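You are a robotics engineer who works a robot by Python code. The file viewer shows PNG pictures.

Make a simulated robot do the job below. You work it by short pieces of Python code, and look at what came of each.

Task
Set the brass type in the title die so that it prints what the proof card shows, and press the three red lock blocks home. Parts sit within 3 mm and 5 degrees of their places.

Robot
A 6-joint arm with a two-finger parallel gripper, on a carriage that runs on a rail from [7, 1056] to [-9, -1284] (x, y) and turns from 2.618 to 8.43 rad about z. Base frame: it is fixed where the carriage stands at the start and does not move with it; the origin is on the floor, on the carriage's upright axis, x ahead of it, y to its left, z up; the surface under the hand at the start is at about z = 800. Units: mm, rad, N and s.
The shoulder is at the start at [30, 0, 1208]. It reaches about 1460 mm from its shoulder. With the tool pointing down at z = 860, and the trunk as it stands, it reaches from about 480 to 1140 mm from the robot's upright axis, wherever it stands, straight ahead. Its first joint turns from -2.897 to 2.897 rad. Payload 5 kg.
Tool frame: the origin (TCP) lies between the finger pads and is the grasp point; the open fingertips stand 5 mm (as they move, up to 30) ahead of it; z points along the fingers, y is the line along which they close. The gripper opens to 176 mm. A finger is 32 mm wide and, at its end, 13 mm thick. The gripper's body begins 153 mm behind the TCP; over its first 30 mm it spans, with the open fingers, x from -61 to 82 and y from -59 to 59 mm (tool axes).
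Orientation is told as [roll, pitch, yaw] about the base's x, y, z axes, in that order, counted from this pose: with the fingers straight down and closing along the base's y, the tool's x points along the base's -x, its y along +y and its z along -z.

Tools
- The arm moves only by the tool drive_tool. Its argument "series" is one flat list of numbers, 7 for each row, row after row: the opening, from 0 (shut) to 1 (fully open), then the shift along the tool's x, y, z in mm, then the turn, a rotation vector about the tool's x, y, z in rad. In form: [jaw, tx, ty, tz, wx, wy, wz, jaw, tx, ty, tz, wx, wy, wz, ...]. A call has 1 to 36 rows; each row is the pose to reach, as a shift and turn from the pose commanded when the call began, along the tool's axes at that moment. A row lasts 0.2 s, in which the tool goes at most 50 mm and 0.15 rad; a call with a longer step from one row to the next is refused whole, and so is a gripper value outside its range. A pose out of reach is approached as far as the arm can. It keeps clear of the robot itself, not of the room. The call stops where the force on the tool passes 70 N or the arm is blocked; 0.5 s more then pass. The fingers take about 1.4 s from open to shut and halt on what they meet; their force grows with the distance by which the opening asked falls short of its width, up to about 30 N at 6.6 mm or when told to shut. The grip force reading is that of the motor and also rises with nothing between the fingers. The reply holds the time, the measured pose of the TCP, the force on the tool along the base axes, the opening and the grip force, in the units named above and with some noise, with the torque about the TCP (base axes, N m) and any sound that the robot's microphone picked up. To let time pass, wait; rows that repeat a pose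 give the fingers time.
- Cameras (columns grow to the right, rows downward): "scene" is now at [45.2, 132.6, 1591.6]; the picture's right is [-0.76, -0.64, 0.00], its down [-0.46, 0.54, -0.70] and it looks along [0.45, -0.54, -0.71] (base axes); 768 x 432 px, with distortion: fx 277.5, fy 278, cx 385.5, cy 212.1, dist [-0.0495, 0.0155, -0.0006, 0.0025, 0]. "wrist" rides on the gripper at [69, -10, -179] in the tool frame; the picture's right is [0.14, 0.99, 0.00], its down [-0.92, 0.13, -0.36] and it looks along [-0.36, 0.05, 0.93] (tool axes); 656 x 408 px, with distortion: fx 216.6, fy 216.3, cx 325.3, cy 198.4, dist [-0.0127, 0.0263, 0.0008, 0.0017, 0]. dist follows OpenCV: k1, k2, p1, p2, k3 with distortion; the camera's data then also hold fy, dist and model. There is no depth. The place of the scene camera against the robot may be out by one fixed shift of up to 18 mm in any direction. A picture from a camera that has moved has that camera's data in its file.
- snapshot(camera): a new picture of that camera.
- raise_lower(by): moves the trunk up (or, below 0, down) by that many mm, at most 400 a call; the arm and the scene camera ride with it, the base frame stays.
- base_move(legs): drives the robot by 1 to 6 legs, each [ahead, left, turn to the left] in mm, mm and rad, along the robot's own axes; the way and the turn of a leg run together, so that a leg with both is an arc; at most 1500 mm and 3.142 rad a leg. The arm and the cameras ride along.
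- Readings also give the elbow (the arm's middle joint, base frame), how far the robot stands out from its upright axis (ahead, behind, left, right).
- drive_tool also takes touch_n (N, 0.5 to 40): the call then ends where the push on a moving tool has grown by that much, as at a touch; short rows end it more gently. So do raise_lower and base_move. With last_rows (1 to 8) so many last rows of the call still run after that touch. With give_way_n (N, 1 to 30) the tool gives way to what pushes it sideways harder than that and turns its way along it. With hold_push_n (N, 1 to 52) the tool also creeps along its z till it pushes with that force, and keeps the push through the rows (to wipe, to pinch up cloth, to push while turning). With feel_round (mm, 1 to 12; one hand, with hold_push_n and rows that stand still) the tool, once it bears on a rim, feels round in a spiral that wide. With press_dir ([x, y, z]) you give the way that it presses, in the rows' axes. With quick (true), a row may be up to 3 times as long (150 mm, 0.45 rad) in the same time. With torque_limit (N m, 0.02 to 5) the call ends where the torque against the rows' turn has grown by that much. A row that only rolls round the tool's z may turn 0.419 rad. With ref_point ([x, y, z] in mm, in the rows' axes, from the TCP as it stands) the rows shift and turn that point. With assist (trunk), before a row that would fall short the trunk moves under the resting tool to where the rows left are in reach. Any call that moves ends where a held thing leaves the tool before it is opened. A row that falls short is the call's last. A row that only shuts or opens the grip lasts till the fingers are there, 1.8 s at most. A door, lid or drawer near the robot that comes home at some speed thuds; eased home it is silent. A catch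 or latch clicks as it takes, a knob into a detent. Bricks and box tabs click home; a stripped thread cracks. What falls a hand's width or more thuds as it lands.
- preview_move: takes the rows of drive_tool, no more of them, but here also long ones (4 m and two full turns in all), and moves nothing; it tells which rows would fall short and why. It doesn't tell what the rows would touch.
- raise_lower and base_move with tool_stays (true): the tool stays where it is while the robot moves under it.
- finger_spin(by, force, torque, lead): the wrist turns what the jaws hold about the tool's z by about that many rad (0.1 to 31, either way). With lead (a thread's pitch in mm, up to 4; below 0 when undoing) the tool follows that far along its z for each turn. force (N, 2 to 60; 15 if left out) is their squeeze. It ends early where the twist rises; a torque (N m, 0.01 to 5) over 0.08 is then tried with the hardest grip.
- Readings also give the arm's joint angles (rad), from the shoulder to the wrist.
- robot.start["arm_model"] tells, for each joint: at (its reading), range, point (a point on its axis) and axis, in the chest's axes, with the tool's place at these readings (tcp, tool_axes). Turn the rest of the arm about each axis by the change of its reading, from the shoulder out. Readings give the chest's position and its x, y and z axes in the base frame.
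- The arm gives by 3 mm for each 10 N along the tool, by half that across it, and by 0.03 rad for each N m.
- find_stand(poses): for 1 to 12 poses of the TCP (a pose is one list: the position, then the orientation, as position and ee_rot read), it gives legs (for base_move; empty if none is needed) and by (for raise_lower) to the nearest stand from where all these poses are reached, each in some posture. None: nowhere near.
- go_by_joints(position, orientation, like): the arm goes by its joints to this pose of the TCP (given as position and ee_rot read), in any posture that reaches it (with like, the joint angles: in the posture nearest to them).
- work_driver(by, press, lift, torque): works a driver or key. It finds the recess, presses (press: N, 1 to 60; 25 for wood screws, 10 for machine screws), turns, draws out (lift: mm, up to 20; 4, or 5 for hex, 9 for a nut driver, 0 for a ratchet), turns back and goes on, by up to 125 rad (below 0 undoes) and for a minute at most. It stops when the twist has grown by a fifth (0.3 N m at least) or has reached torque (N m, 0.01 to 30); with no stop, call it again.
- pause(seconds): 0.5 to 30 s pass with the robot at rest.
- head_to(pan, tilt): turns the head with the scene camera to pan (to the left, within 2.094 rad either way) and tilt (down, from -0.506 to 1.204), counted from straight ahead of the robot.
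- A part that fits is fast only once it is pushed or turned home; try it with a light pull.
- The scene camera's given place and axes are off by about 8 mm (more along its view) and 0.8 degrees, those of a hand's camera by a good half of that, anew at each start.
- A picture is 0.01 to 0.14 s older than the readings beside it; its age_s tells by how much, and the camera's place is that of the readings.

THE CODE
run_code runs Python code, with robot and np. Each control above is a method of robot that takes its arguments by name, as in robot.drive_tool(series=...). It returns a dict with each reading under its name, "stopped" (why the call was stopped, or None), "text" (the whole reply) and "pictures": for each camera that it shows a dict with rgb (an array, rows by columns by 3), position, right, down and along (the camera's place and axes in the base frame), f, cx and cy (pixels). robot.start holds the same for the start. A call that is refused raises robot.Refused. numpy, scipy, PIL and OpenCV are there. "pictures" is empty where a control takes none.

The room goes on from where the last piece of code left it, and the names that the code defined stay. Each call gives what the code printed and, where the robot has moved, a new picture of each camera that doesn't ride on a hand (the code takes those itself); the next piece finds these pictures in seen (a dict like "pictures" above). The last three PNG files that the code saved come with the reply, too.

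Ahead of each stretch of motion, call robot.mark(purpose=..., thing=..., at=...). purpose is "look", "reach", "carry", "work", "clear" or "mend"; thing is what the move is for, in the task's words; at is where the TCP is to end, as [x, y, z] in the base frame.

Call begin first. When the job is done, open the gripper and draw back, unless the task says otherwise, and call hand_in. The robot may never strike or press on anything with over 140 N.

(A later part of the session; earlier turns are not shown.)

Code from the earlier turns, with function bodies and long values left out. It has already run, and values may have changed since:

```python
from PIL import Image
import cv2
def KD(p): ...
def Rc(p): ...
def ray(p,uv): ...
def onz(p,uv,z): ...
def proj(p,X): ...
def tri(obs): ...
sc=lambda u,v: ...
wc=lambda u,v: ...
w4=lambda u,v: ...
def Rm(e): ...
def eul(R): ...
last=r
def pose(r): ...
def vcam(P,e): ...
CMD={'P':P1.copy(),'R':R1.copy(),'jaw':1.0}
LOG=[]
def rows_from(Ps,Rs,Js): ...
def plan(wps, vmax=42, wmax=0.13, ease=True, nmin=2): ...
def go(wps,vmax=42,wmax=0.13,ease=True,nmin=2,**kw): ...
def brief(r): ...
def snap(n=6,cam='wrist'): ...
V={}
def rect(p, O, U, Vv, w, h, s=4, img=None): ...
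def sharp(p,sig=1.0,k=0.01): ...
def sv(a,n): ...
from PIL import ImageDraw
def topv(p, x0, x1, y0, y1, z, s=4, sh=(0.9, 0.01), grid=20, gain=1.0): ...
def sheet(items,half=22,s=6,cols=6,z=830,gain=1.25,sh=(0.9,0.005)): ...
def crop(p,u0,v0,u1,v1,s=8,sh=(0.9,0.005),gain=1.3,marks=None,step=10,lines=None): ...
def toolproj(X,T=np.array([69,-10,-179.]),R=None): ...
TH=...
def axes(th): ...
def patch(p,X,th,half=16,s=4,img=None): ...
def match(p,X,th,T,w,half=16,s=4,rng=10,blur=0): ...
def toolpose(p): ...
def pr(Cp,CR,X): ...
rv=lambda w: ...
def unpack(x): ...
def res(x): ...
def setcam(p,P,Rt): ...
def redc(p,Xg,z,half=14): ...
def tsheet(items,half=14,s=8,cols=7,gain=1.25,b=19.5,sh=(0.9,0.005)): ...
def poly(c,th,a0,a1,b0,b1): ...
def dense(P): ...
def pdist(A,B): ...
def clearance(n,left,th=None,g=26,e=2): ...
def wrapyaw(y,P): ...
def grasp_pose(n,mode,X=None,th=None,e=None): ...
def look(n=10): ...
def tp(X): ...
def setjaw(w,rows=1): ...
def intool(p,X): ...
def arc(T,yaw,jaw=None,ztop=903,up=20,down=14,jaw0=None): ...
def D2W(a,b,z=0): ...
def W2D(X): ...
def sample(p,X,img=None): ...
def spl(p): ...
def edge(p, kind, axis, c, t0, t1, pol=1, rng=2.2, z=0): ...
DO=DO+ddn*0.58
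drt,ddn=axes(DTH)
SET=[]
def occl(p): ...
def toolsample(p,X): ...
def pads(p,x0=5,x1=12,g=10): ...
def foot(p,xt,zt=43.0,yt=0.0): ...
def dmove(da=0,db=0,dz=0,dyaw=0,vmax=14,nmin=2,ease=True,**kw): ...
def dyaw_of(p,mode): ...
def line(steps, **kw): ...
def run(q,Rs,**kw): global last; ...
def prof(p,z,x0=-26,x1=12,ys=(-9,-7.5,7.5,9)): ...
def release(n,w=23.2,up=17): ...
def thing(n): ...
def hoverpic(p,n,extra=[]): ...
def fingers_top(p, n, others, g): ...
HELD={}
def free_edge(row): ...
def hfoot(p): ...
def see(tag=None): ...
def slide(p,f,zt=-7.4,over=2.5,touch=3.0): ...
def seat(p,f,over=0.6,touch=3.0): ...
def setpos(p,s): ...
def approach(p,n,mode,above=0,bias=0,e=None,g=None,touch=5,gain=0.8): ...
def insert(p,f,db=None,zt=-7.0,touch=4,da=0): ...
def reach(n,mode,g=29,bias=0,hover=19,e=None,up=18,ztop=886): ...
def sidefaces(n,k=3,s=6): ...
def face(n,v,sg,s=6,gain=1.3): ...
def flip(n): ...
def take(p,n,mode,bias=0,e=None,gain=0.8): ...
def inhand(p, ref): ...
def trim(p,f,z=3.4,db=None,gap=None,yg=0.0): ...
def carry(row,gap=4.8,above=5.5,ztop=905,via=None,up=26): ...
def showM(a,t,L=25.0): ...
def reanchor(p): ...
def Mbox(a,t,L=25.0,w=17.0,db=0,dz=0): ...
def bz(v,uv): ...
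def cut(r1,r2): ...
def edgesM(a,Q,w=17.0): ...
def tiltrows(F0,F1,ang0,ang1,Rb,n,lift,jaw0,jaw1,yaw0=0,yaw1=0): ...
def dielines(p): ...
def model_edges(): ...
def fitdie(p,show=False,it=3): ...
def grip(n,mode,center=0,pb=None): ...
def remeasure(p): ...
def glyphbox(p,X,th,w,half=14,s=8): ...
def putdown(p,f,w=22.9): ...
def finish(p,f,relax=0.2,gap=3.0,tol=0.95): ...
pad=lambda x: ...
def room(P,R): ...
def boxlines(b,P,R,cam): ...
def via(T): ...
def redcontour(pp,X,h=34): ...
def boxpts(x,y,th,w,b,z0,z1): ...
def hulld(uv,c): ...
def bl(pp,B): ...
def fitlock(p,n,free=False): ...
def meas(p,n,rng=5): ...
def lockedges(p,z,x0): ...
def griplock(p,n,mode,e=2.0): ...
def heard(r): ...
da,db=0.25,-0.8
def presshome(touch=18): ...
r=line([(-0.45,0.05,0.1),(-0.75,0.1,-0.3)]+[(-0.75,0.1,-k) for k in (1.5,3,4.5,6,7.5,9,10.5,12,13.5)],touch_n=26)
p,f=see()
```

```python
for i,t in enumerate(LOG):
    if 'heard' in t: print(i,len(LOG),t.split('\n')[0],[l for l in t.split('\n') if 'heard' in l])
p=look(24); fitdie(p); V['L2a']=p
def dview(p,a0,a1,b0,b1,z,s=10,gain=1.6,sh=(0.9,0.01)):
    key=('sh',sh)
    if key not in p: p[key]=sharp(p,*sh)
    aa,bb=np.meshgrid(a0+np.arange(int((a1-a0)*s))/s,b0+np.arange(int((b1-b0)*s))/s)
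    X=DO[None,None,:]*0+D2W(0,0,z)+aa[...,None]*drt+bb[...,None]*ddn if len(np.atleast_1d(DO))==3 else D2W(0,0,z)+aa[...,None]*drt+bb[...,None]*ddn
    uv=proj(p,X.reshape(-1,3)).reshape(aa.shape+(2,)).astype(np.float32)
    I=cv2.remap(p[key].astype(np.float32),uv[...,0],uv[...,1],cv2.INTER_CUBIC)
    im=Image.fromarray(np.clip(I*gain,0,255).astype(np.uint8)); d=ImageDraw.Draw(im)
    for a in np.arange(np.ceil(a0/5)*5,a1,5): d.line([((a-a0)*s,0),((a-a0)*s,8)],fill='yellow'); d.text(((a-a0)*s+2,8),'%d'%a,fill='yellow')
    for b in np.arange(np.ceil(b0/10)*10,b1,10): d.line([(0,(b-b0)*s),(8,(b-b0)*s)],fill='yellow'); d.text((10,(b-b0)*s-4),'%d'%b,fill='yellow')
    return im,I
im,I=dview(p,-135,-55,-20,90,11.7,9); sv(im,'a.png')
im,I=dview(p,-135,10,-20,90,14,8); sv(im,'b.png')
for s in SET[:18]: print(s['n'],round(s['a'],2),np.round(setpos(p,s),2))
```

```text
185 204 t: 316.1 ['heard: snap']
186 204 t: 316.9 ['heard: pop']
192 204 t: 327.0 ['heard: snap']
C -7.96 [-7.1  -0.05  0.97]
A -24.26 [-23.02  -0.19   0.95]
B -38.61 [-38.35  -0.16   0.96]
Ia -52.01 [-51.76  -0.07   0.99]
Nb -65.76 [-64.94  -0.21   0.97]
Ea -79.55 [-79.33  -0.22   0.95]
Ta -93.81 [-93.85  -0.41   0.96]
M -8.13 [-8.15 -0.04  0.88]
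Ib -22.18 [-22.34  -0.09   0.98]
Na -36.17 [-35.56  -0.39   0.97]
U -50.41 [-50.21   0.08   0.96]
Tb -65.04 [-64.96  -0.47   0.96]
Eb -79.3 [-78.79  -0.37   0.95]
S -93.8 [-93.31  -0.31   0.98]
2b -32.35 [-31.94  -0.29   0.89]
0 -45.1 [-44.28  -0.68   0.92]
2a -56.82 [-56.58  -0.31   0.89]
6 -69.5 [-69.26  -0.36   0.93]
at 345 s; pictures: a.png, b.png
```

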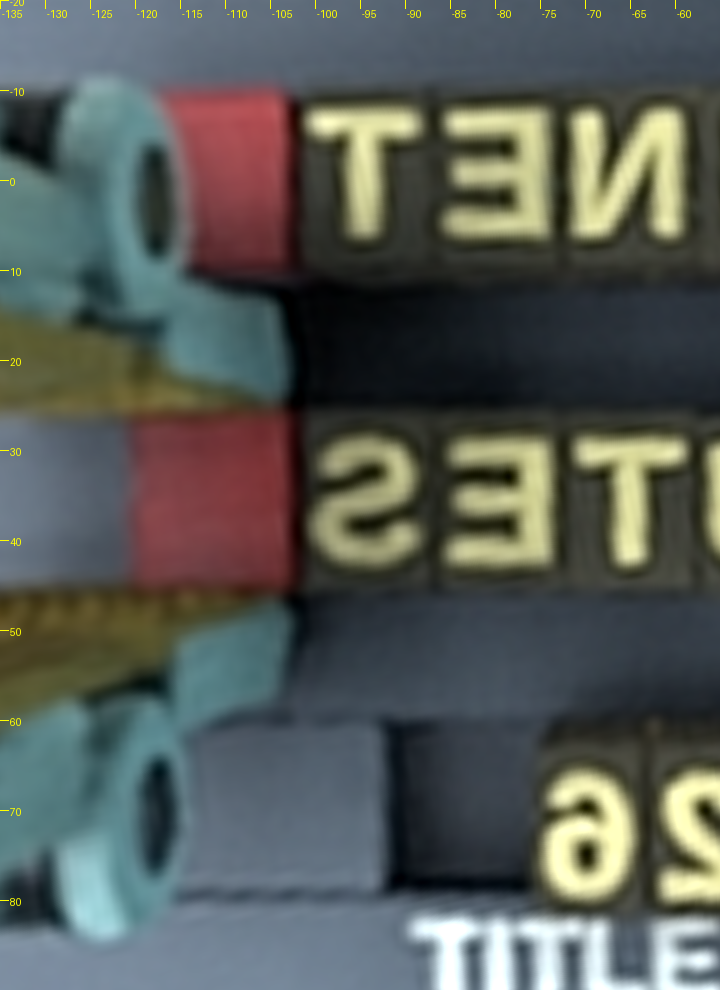

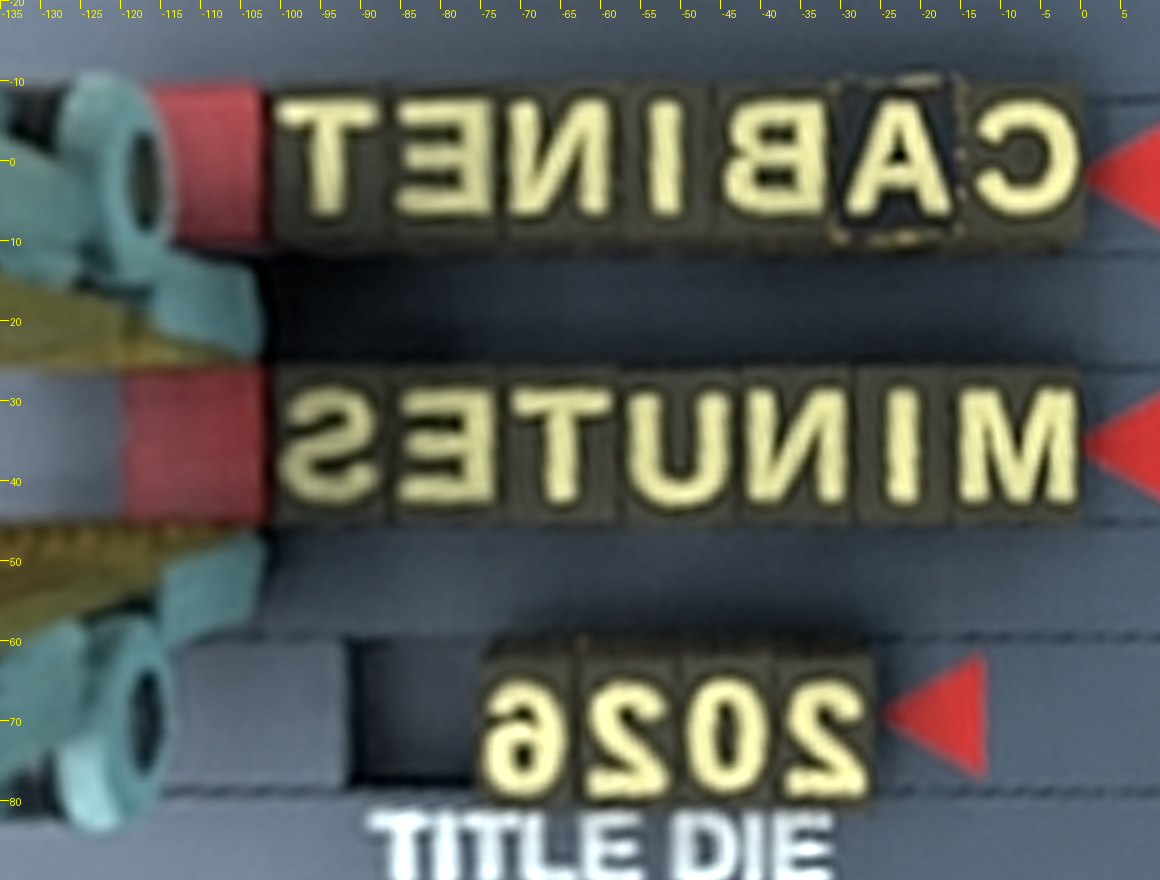

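```python
CMD['P']=p['P'].copy()
robot.mark(purpose="work",thing="red lock block",at=list(map(float,CMD['P'])))
da,db=0.0,0.3
r=line([(0,0.1,0.8),(0,0.1,1.6),(0,0.2,5),(0,db,11),(0,db,19),(0,db,27),(0,db,32),(0,db,30),(0,db,24),(0,db,18),(0,db,14.5),(0,db,13)],touch_n=3); print(r['contact_force'],r['position'],heard(r))
p,f=see(); print(lockedges(p,HELD['z'],HELD['x'])[:2])
sv(crop(p,270,130,370,220,10,gain=1.5),'a.png')
```

```text
STOPPED stopped in row 3: the force on the tool changed by as much as was asked; the commanded pose now lies on the row's line, as far along as the tool got
[0.5, 1.7, -1.9] [557.7, -582.9, 853.2] ['heard: snap']
foot a,b,z [-111.14   -0.17   -9.02] gap 1.35 dyaw -2.1 tilt [-0.21  7.29] cmd-act [ 0.05 -0.27  0.2 ] n 36 3 rms 0.08
(np.float64(1.3499999999999126), np.float64(18.74999999999985))
at 346 s; pictures: scene, a.png
```

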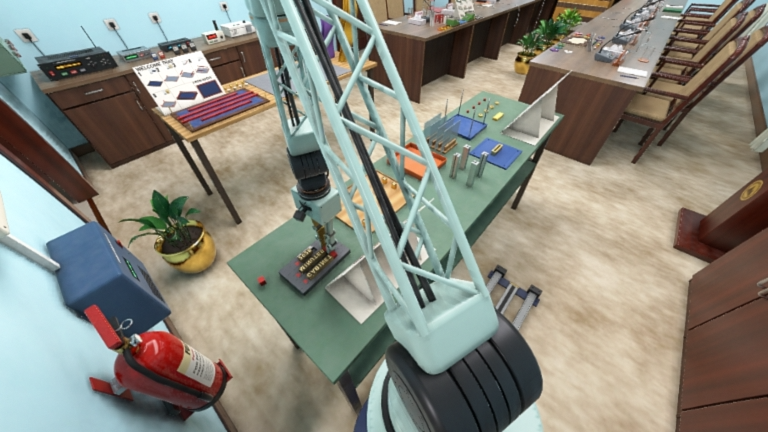

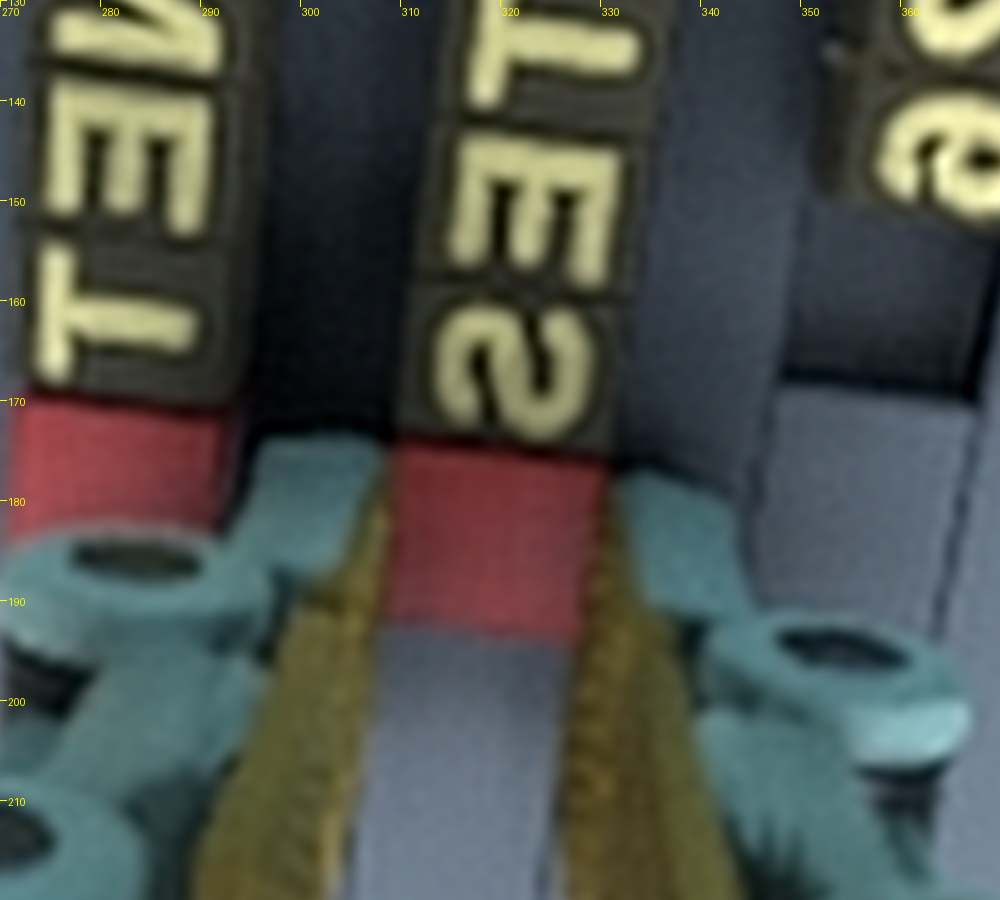

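```python
CMD['P']=p['P'].copy()
r=release('L2',23.2); print(r['contact_force'],r['grip_width'],heard(r))
p=look(14); fitdie(p); print('cmd-act',W2D(CMD['P'])-W2D(p['P']),W2D(p['P'])); CMD['P']=p['P'].copy(); V['rL2']=p
im,I=dview(p,-135,-55,-20,90,11.7,9); sv(im,'c.png')
SET.append(dict(n='L2',row=2,a=-111.3,w=17.8))
p=reach('L3',-1,g=30,hover=18,e=2.0,up=20,ztop=882); print(heard(last))
sv(cv2.resize(p['rgb'],None,fx=2,fy=2,interpolation=cv2.INTER_CUBIC),'a.png')
sv(crop(p,270,130,370,220,10,gain=1.5),'b.png')
print(fitlock(p,'L3'),TH['L3'])
```

```text
[0.1, -0.4, 0.6] 22.6 []
cmd-act [ 1.37  0.68 -0.1 ] [-123.07   35.19   33.77]
{'t': 348.9, 'position': [629.0, -367.3, 860.4], 'ee_rot': [0.001, -0.006, -1.811], 'contact_force': [-0.5, 0.3, 1.1], 'grip_width': 29.8, 'grip_force': 0.0, 'stopped': None} [-0.054, 0.756, 0.0, 2.215, -0.033, 0.171, 1.908]
seen L3 [-0.42  0.19] 0.68 in tool [ 6.47 -0.28 40.32] yaw err 0.07 cmd-act [ 0.18 -1.56 -0.96]
[]
(array([ 629.75, -360.9 ,  -13.6 ,    0.23]), 0.3156854014172655) -13.700625934606071
at 349 s; pictures: scene, c.png, a.png, b.png
```

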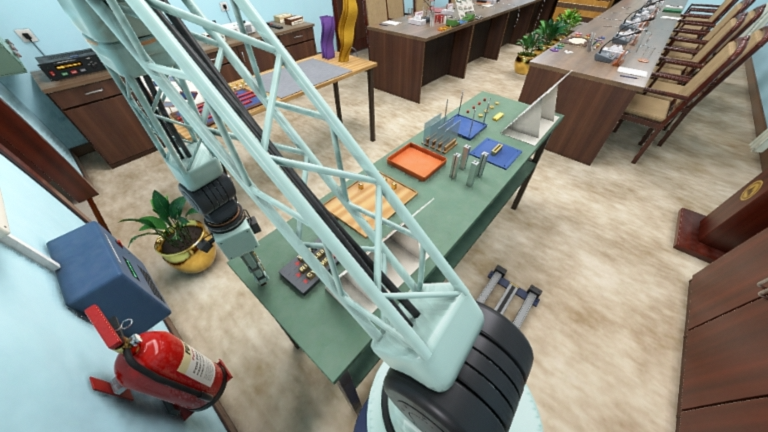

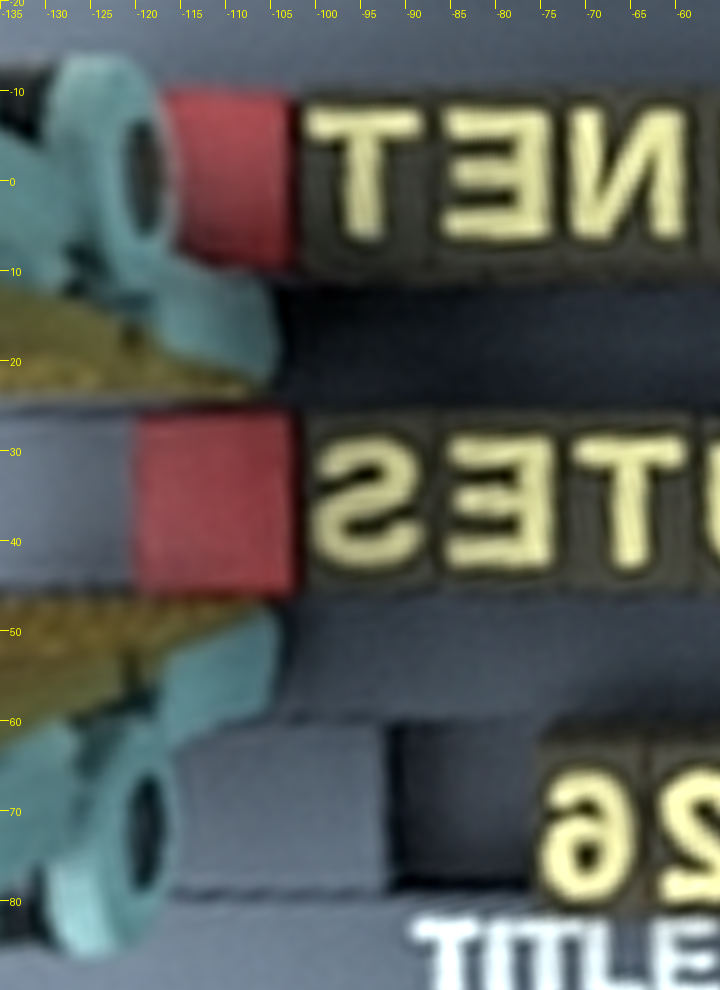

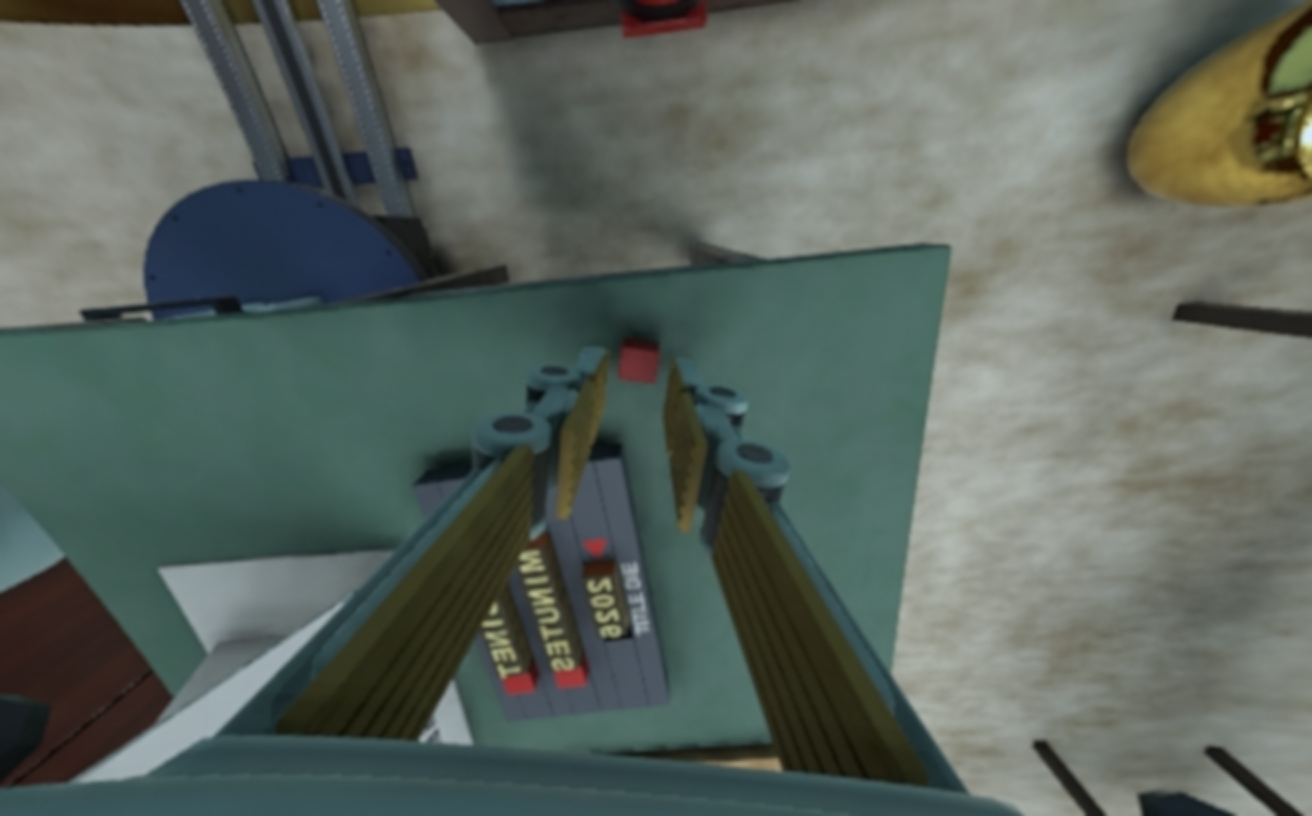

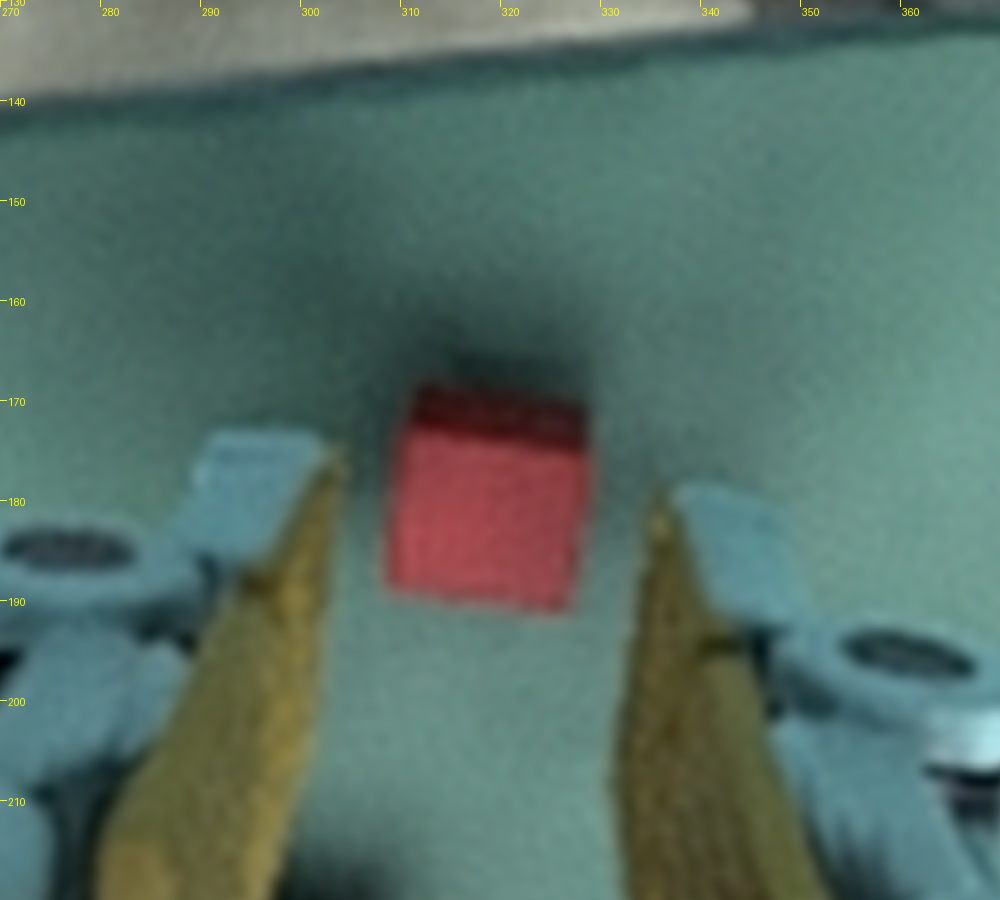

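```python
p,r=griplock(p,'L3',-1,e=2.0); print(HELD)
sv(crop(p,270,130,370,220,10,gain=1.5),'b.png')
assert 19<r['grip_width']<21 and 8<HELD['x']<12.5
p,f=carry(3,gap=3.4,above=6.0,ztop=893,up=26); print(heard(last))
print(lockedges(p,HELD['z'],HELD['x'])[:2])
for s in SET[11:18]: print(s['n'],round(s['a'],2),np.round(setpos(p,s),2))
fitdie(p,show=True)
sv(crop(p,230,90,370,230,7,gain=1.5),'a.png')
```

```text
{'t': 350.2, 'position': [628.2, -370.8, 842.2], 'ee_rot': [0.001, -0.003, -1.812], 'contact_force': [-0.2, -0.4, 0.2], 'grip_width': 29.8, 'grip_force': 0.1, 'stopped': None} [-0.049, 0.787, 0.0, 2.215, -0.017, 0.14, 1.885]
in tool [ 4.86 -3.63 20.39] -4.504663409682794
{'t': 351.1, 'position': [628.1, -370.9, 842.2], 'ee_rot': [-0.001, -0.003, -1.812], 'contact_force': [-0.7, 0.0, 0.6], 'grip_width': 19.9, 'grip_force': 29.7, 'stopped': None} [-0.049, 0.787, 0.0, 2.215, -0.017, 0.14, 1.885]
z [20.39 20.39 20.9  20.81] edges 0.49999999999997335 17.999999999999908
{'n': 'L3', 'mode': -1, 'x': np.float64(9.24999999999994), 'z': np.float64(20.62246356567468), 'w': 17.8, 'row': 2, 'edge': np.float64(-100.89749642190675)}
{'t': 353.1, 'position': [594.0, -554.5, 866.3], 'ee_rot': [-0.003, 0.0, -1.526], 'contact_force': [-0.1, -0.3, -0.1], 'grip_width': 19.9, 'grip_force': 29.5, 'stopped': None} [0.271, 0.74, 0.0, 2.25, -0.003, 0.155, 1.267]
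foot a,b,z [-86.78   0.27   5.77] gap 2.18 dyaw -3.4 tilt [-4.02 -0.1 ] cmd-act [-0.42 -0.17  0.23] n 53 10 rms 0.12
[]
(np.float64(0.6499999999999133), np.float64(18.149999999999853))
Tb -65.04 [-65.26  -0.34   0.98]
Eb -79.3 [-79.2   -0.18   0.95]
S -93.8 [-93.77  -0.39   0.27]
2b -32.35 [-32.24   0.15   0.96]
0 -45.1 [-44.54  -0.09   0.97]
2a -56.82 [-56.65   0.27   0.94]
6 -69.5 [-69.39   0.19   0.92]
('a', -165.1, 'chroma') [-0.27]
('a', 44.4, 'chroma') [-0.22  0.14  0.06 -0.06  0.07  0.08  0.09  0.1  -0.16]
('b', -26.0, 'chroma') [ 0.02  0.02 -0.05 -0.06 -0.05  0.16  0.06  0.08  0.23  0.15  0.18  0.18  0.1   0.3 ]
('b', -10.35, 'seam') [-0.04 -0.16]
('b', 10.35, 'seam') [-0.08  0.04 -0.04]
('b', 25.65, 'seam') [0.06 0.  ]
('b', 46.35, 'seam') [-0.02 -0.  ]
('b', 61.65, 'seam') [ 0.01 -0.02 -0.08 -0.06 -0.06]
('b', 82.35, 'seam') [-0.03 -0.11 -0.11 -0.07  0.02  0.02 -0.02]
('b', 97.8, 'chroma') [-0.06  0.13  0.02  0.12  0.24  0.06  0.1   0.27]
at 353 s; pictures: scene, b.png, a.png
```

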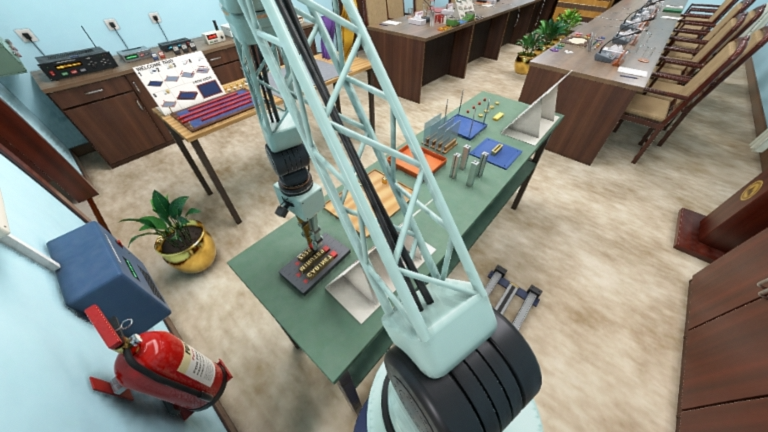

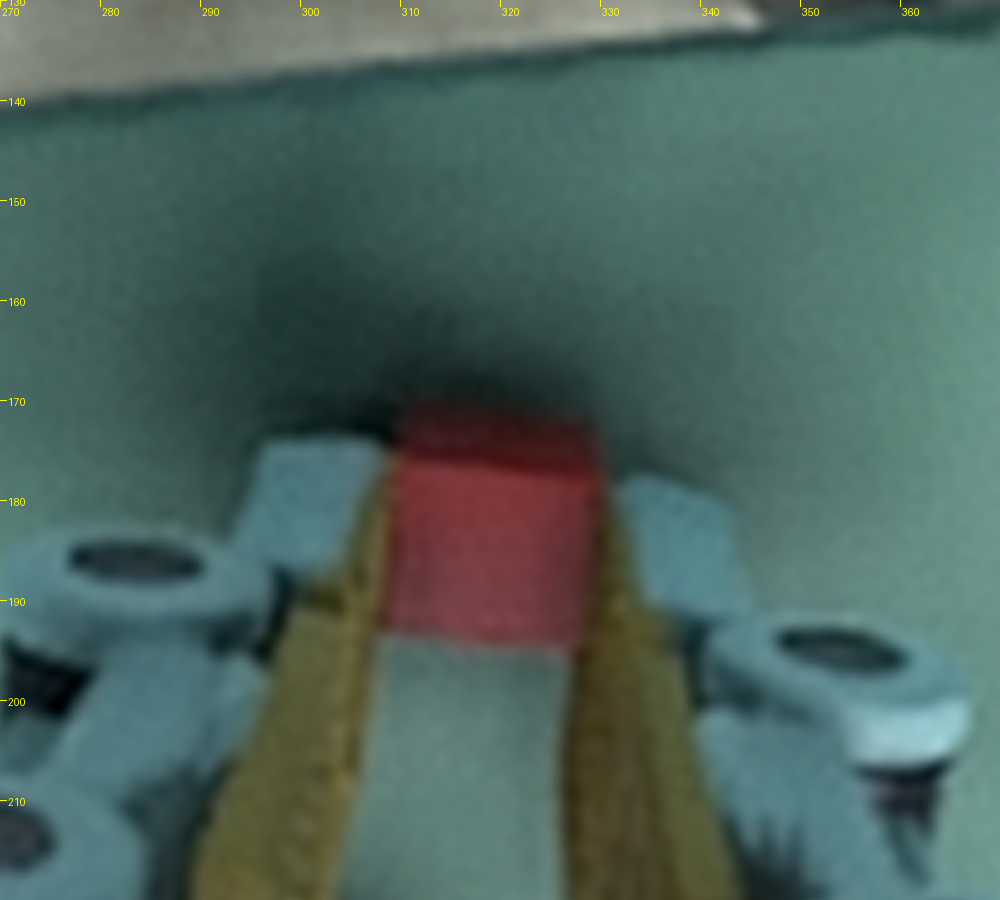

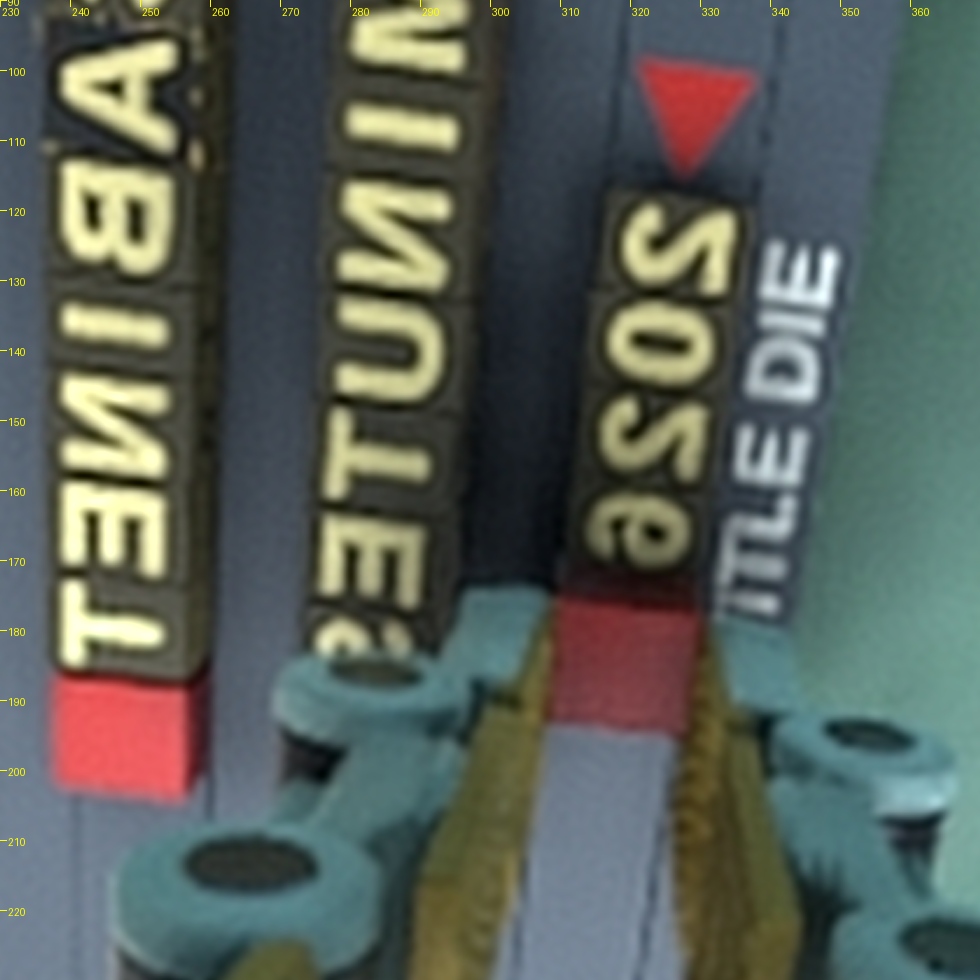

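```python
HELD['x']=9.4
r=line([(0.8,-0.15,-1.4),(1.3,-0.25,-2.6)],touch_n=4); print(r['contact_force'],heard(r)); p,f=see()
for s in SET[14:18]: print(s['n'],round(s['a'],2),np.round(setpos(p,s),2))
print(lockedges(p,HELD['z'],HELD['x'])[:2])
```

```text
[-0.4, 0.2, -0.4] []
foot a,b,z [-85.12   1.06   3.01] gap 0.53 dyaw -2.7 tilt [-4.12 -0.15] cmd-act [-0.63 -1.21  0.39] n 52 10 rms 0.12
2b -32.35 [-32.19   0.2    0.96]
0 -45.1 [-44.53  -0.12   0.97]
2a -56.82 [-56.62   0.25   0.94]
6 -69.5 [-69.19   0.21   0.92]
(np.float64(0.5999999999999748), np.float64(18.19999999999991))
at 354 s; pictures: scene
```

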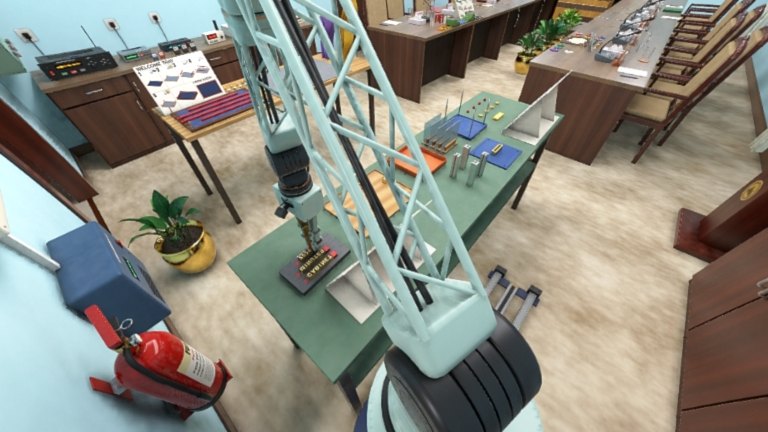

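```python
da,db=0.0,-0.92
r=line([(da,db,0),(da,db,-1.3),(da,db,-3.2),(da,db,-6),(da,db,-8.8)],touch_n=4); print(r['contact_force'],r['position'],heard(r)); p,f=see()
if not r['stopped']:
    p,f,r=presshome(20)
sv(crop(p,270,130,370,220,10,gain=1.5),'a.png')
```

```text
STOPPED stopped in row 5: the force on the tool changed by as much as was asked; the commanded pose now lies on the row's line, as far along as the tool got
[1.3, 0.1, 1.4] [593.6, -554.0, 861.4] []
foot a,b,z [-85.35  -0.55   0.47] gap 0.76 dyaw -2.5 tilt [-2.12  1.55] cmd-act [-0.33 -0.43 -0.25] n 52 10 rms 0.12
at 355 s; pictures: scene, a.png
```

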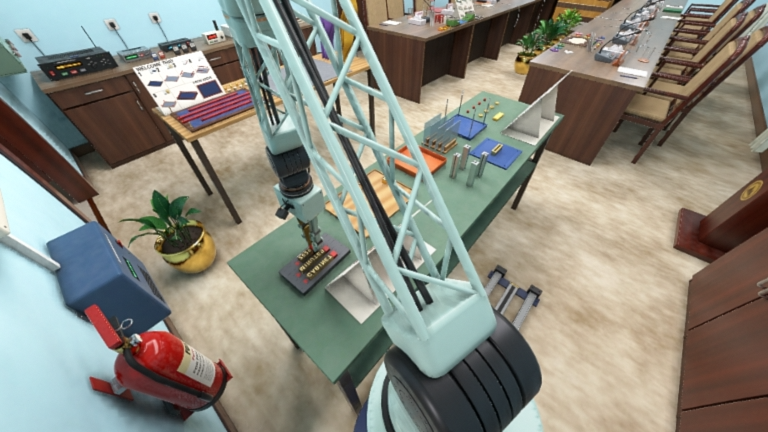

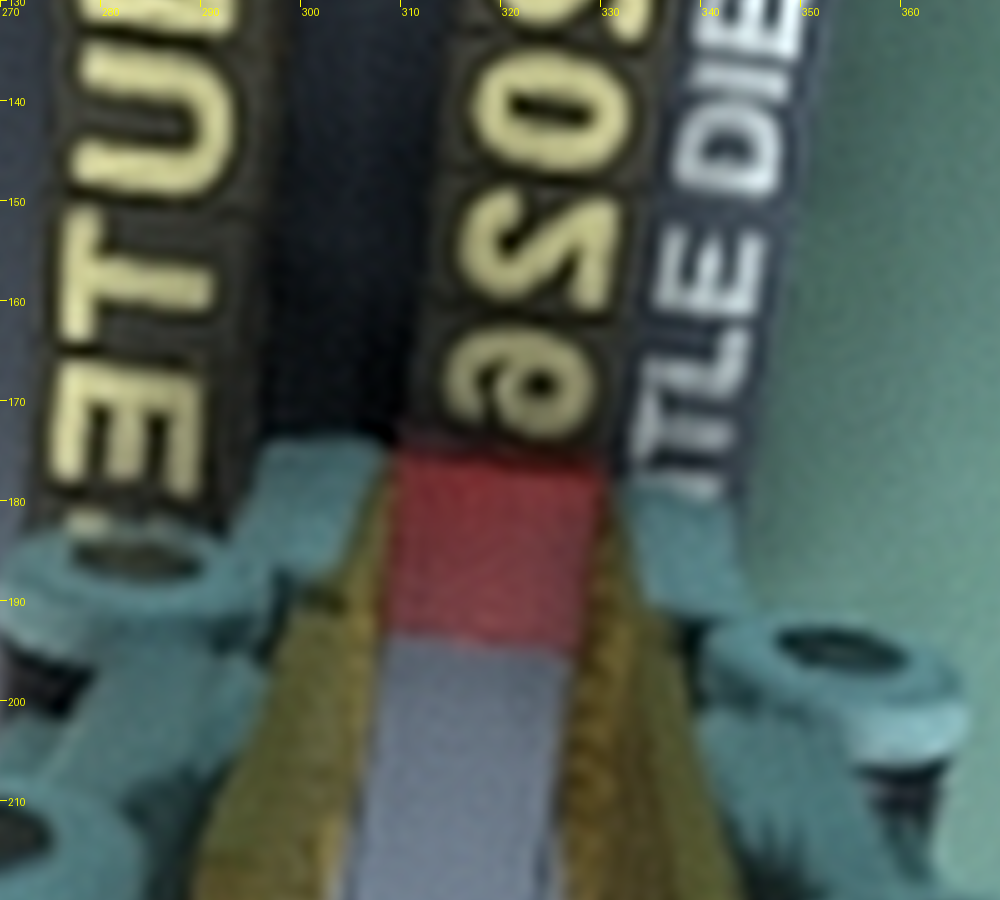

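```python
CMD['P']=p['P'].copy()
da,db=0.15,0.6
r=line([(0,0.2,0.7),(da,db,0.7),(da,db,-0.4),(da,db,-1.8),(da,db,-4),(da,db,-6.4)],touch_n=4); print(r['contact_force'],r['position'],heard(r)); p,f=see()
print(lockedges(p,HELD['z'],HELD['x'])[:2])
if not r['stopped']:
    p,f,r=presshome(20)
sv(crop(p,270,130,370,220,10,gain=1.5),'a.png')
```

```text
[-0.6, -0.2, -0.7] [593.3, -553.4, 856.6] []
foot a,b,z [-84.28   0.2   -5.19] gap -0.31 dyaw -2.4 tilt [-4.84  0.37] cmd-act [-0.97 -0.27 -0.75] n 53 10 rms 0.11
(np.float64(0.49999999999997513), np.float64(17.799999999999912))
STOPPED stopped in row 8: the force on the tool changed by as much as was asked; the commanded pose now lies on the row's line, as far along as the tool got
[-0.6, 6.7, -0.4] [592.6, -556.3, 851.6] ['heard: snap']
foot a,b,z [-85.24  -0.19  -9.07] gap 0.65 dyaw -2.4 tilt [-2.19 13.87] cmd-act [ 0.55  0.24 -5.75] n 53 9 rms 0.13
(np.float64(0.29999999999997584), np.float64(17.599999999999916))
at 359 s; pictures: scene, a.png
```

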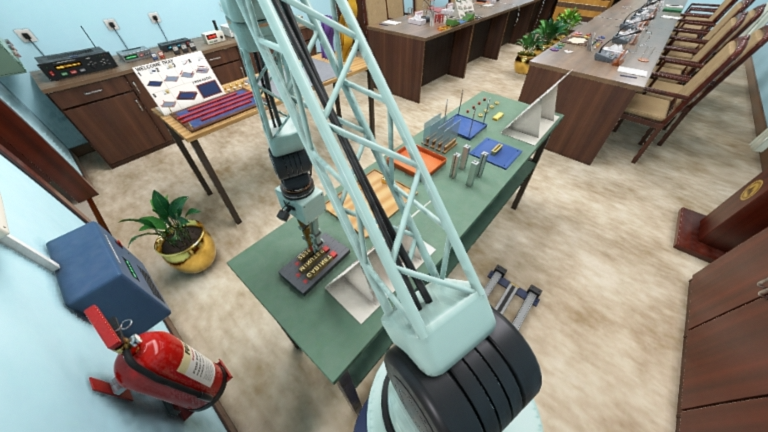

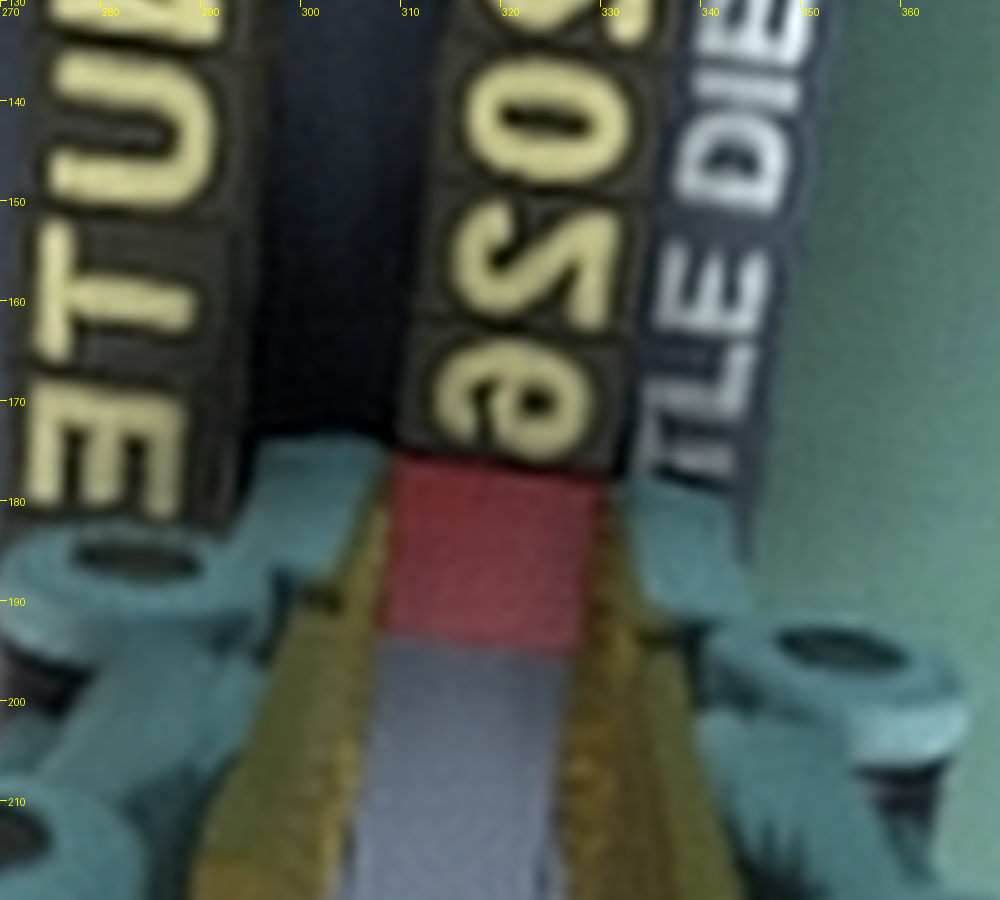

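```python
robot.mark(purpose="work",thing="red lock block",at=list(map(float,CMD['P']+[0,0,0.7])))
r=line([(0.4,0,0.35)]+[(0.8,0,0.7)]*4,touch_n=3)
print(r.get('mean force'),r['contact_force'],r['position'],heard(r)); p,f=see(); print(lockedges(p,HELD['z'],HELD['x'])[:2])
```

```text
STOPPED stopped in row 1: the force on the tool changed by as much as was asked; the commanded pose now lies on the row's line, as far along as the tool got
None [1.0, 3.5, -0.3] [592.5, -556.3, 851.6] []
foot a,b,z [-85.33  -0.22  -9.33] gap 0.74 dyaw -0.6 tilt [-5.05 -0.61] cmd-act [-0.91 -0.08 -0.22] n 52 8 rms 0.10
(np.float64(0.49999999999997513), np.float64(17.69999999999991))
at 360 s; pictures: scene
```

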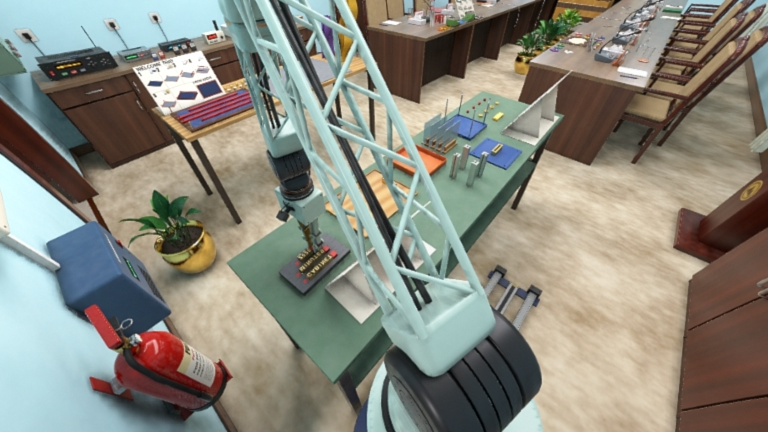

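```python
CMD['P']=p['P'].copy()
r=line([(0,0,0.35)]+[(0,0,0.7)]*4)
print(r.get('mean force'),r['contact_force'],r['position'],heard(r)); p,f=see(); print(lockedges(p,HELD['z'],HELD['x'])[:2])
```

```text
[-0.09, 0.21, -0.33] [1.1, 0.8, 0.0] [592.2, -555.9, 851.7] ['heard: pop']
foot a,b,z [-85.22  -0.46  -9.26] gap 0.63 dyaw 0.0 tilt [-1.01  0.58] cmd-act [-0.06  0.42  0.63] n 53 9 rms 0.11
(np.float64(0.3999999999999755), np.float64(17.599999999999916))
at 361 s; pictures: scene
```

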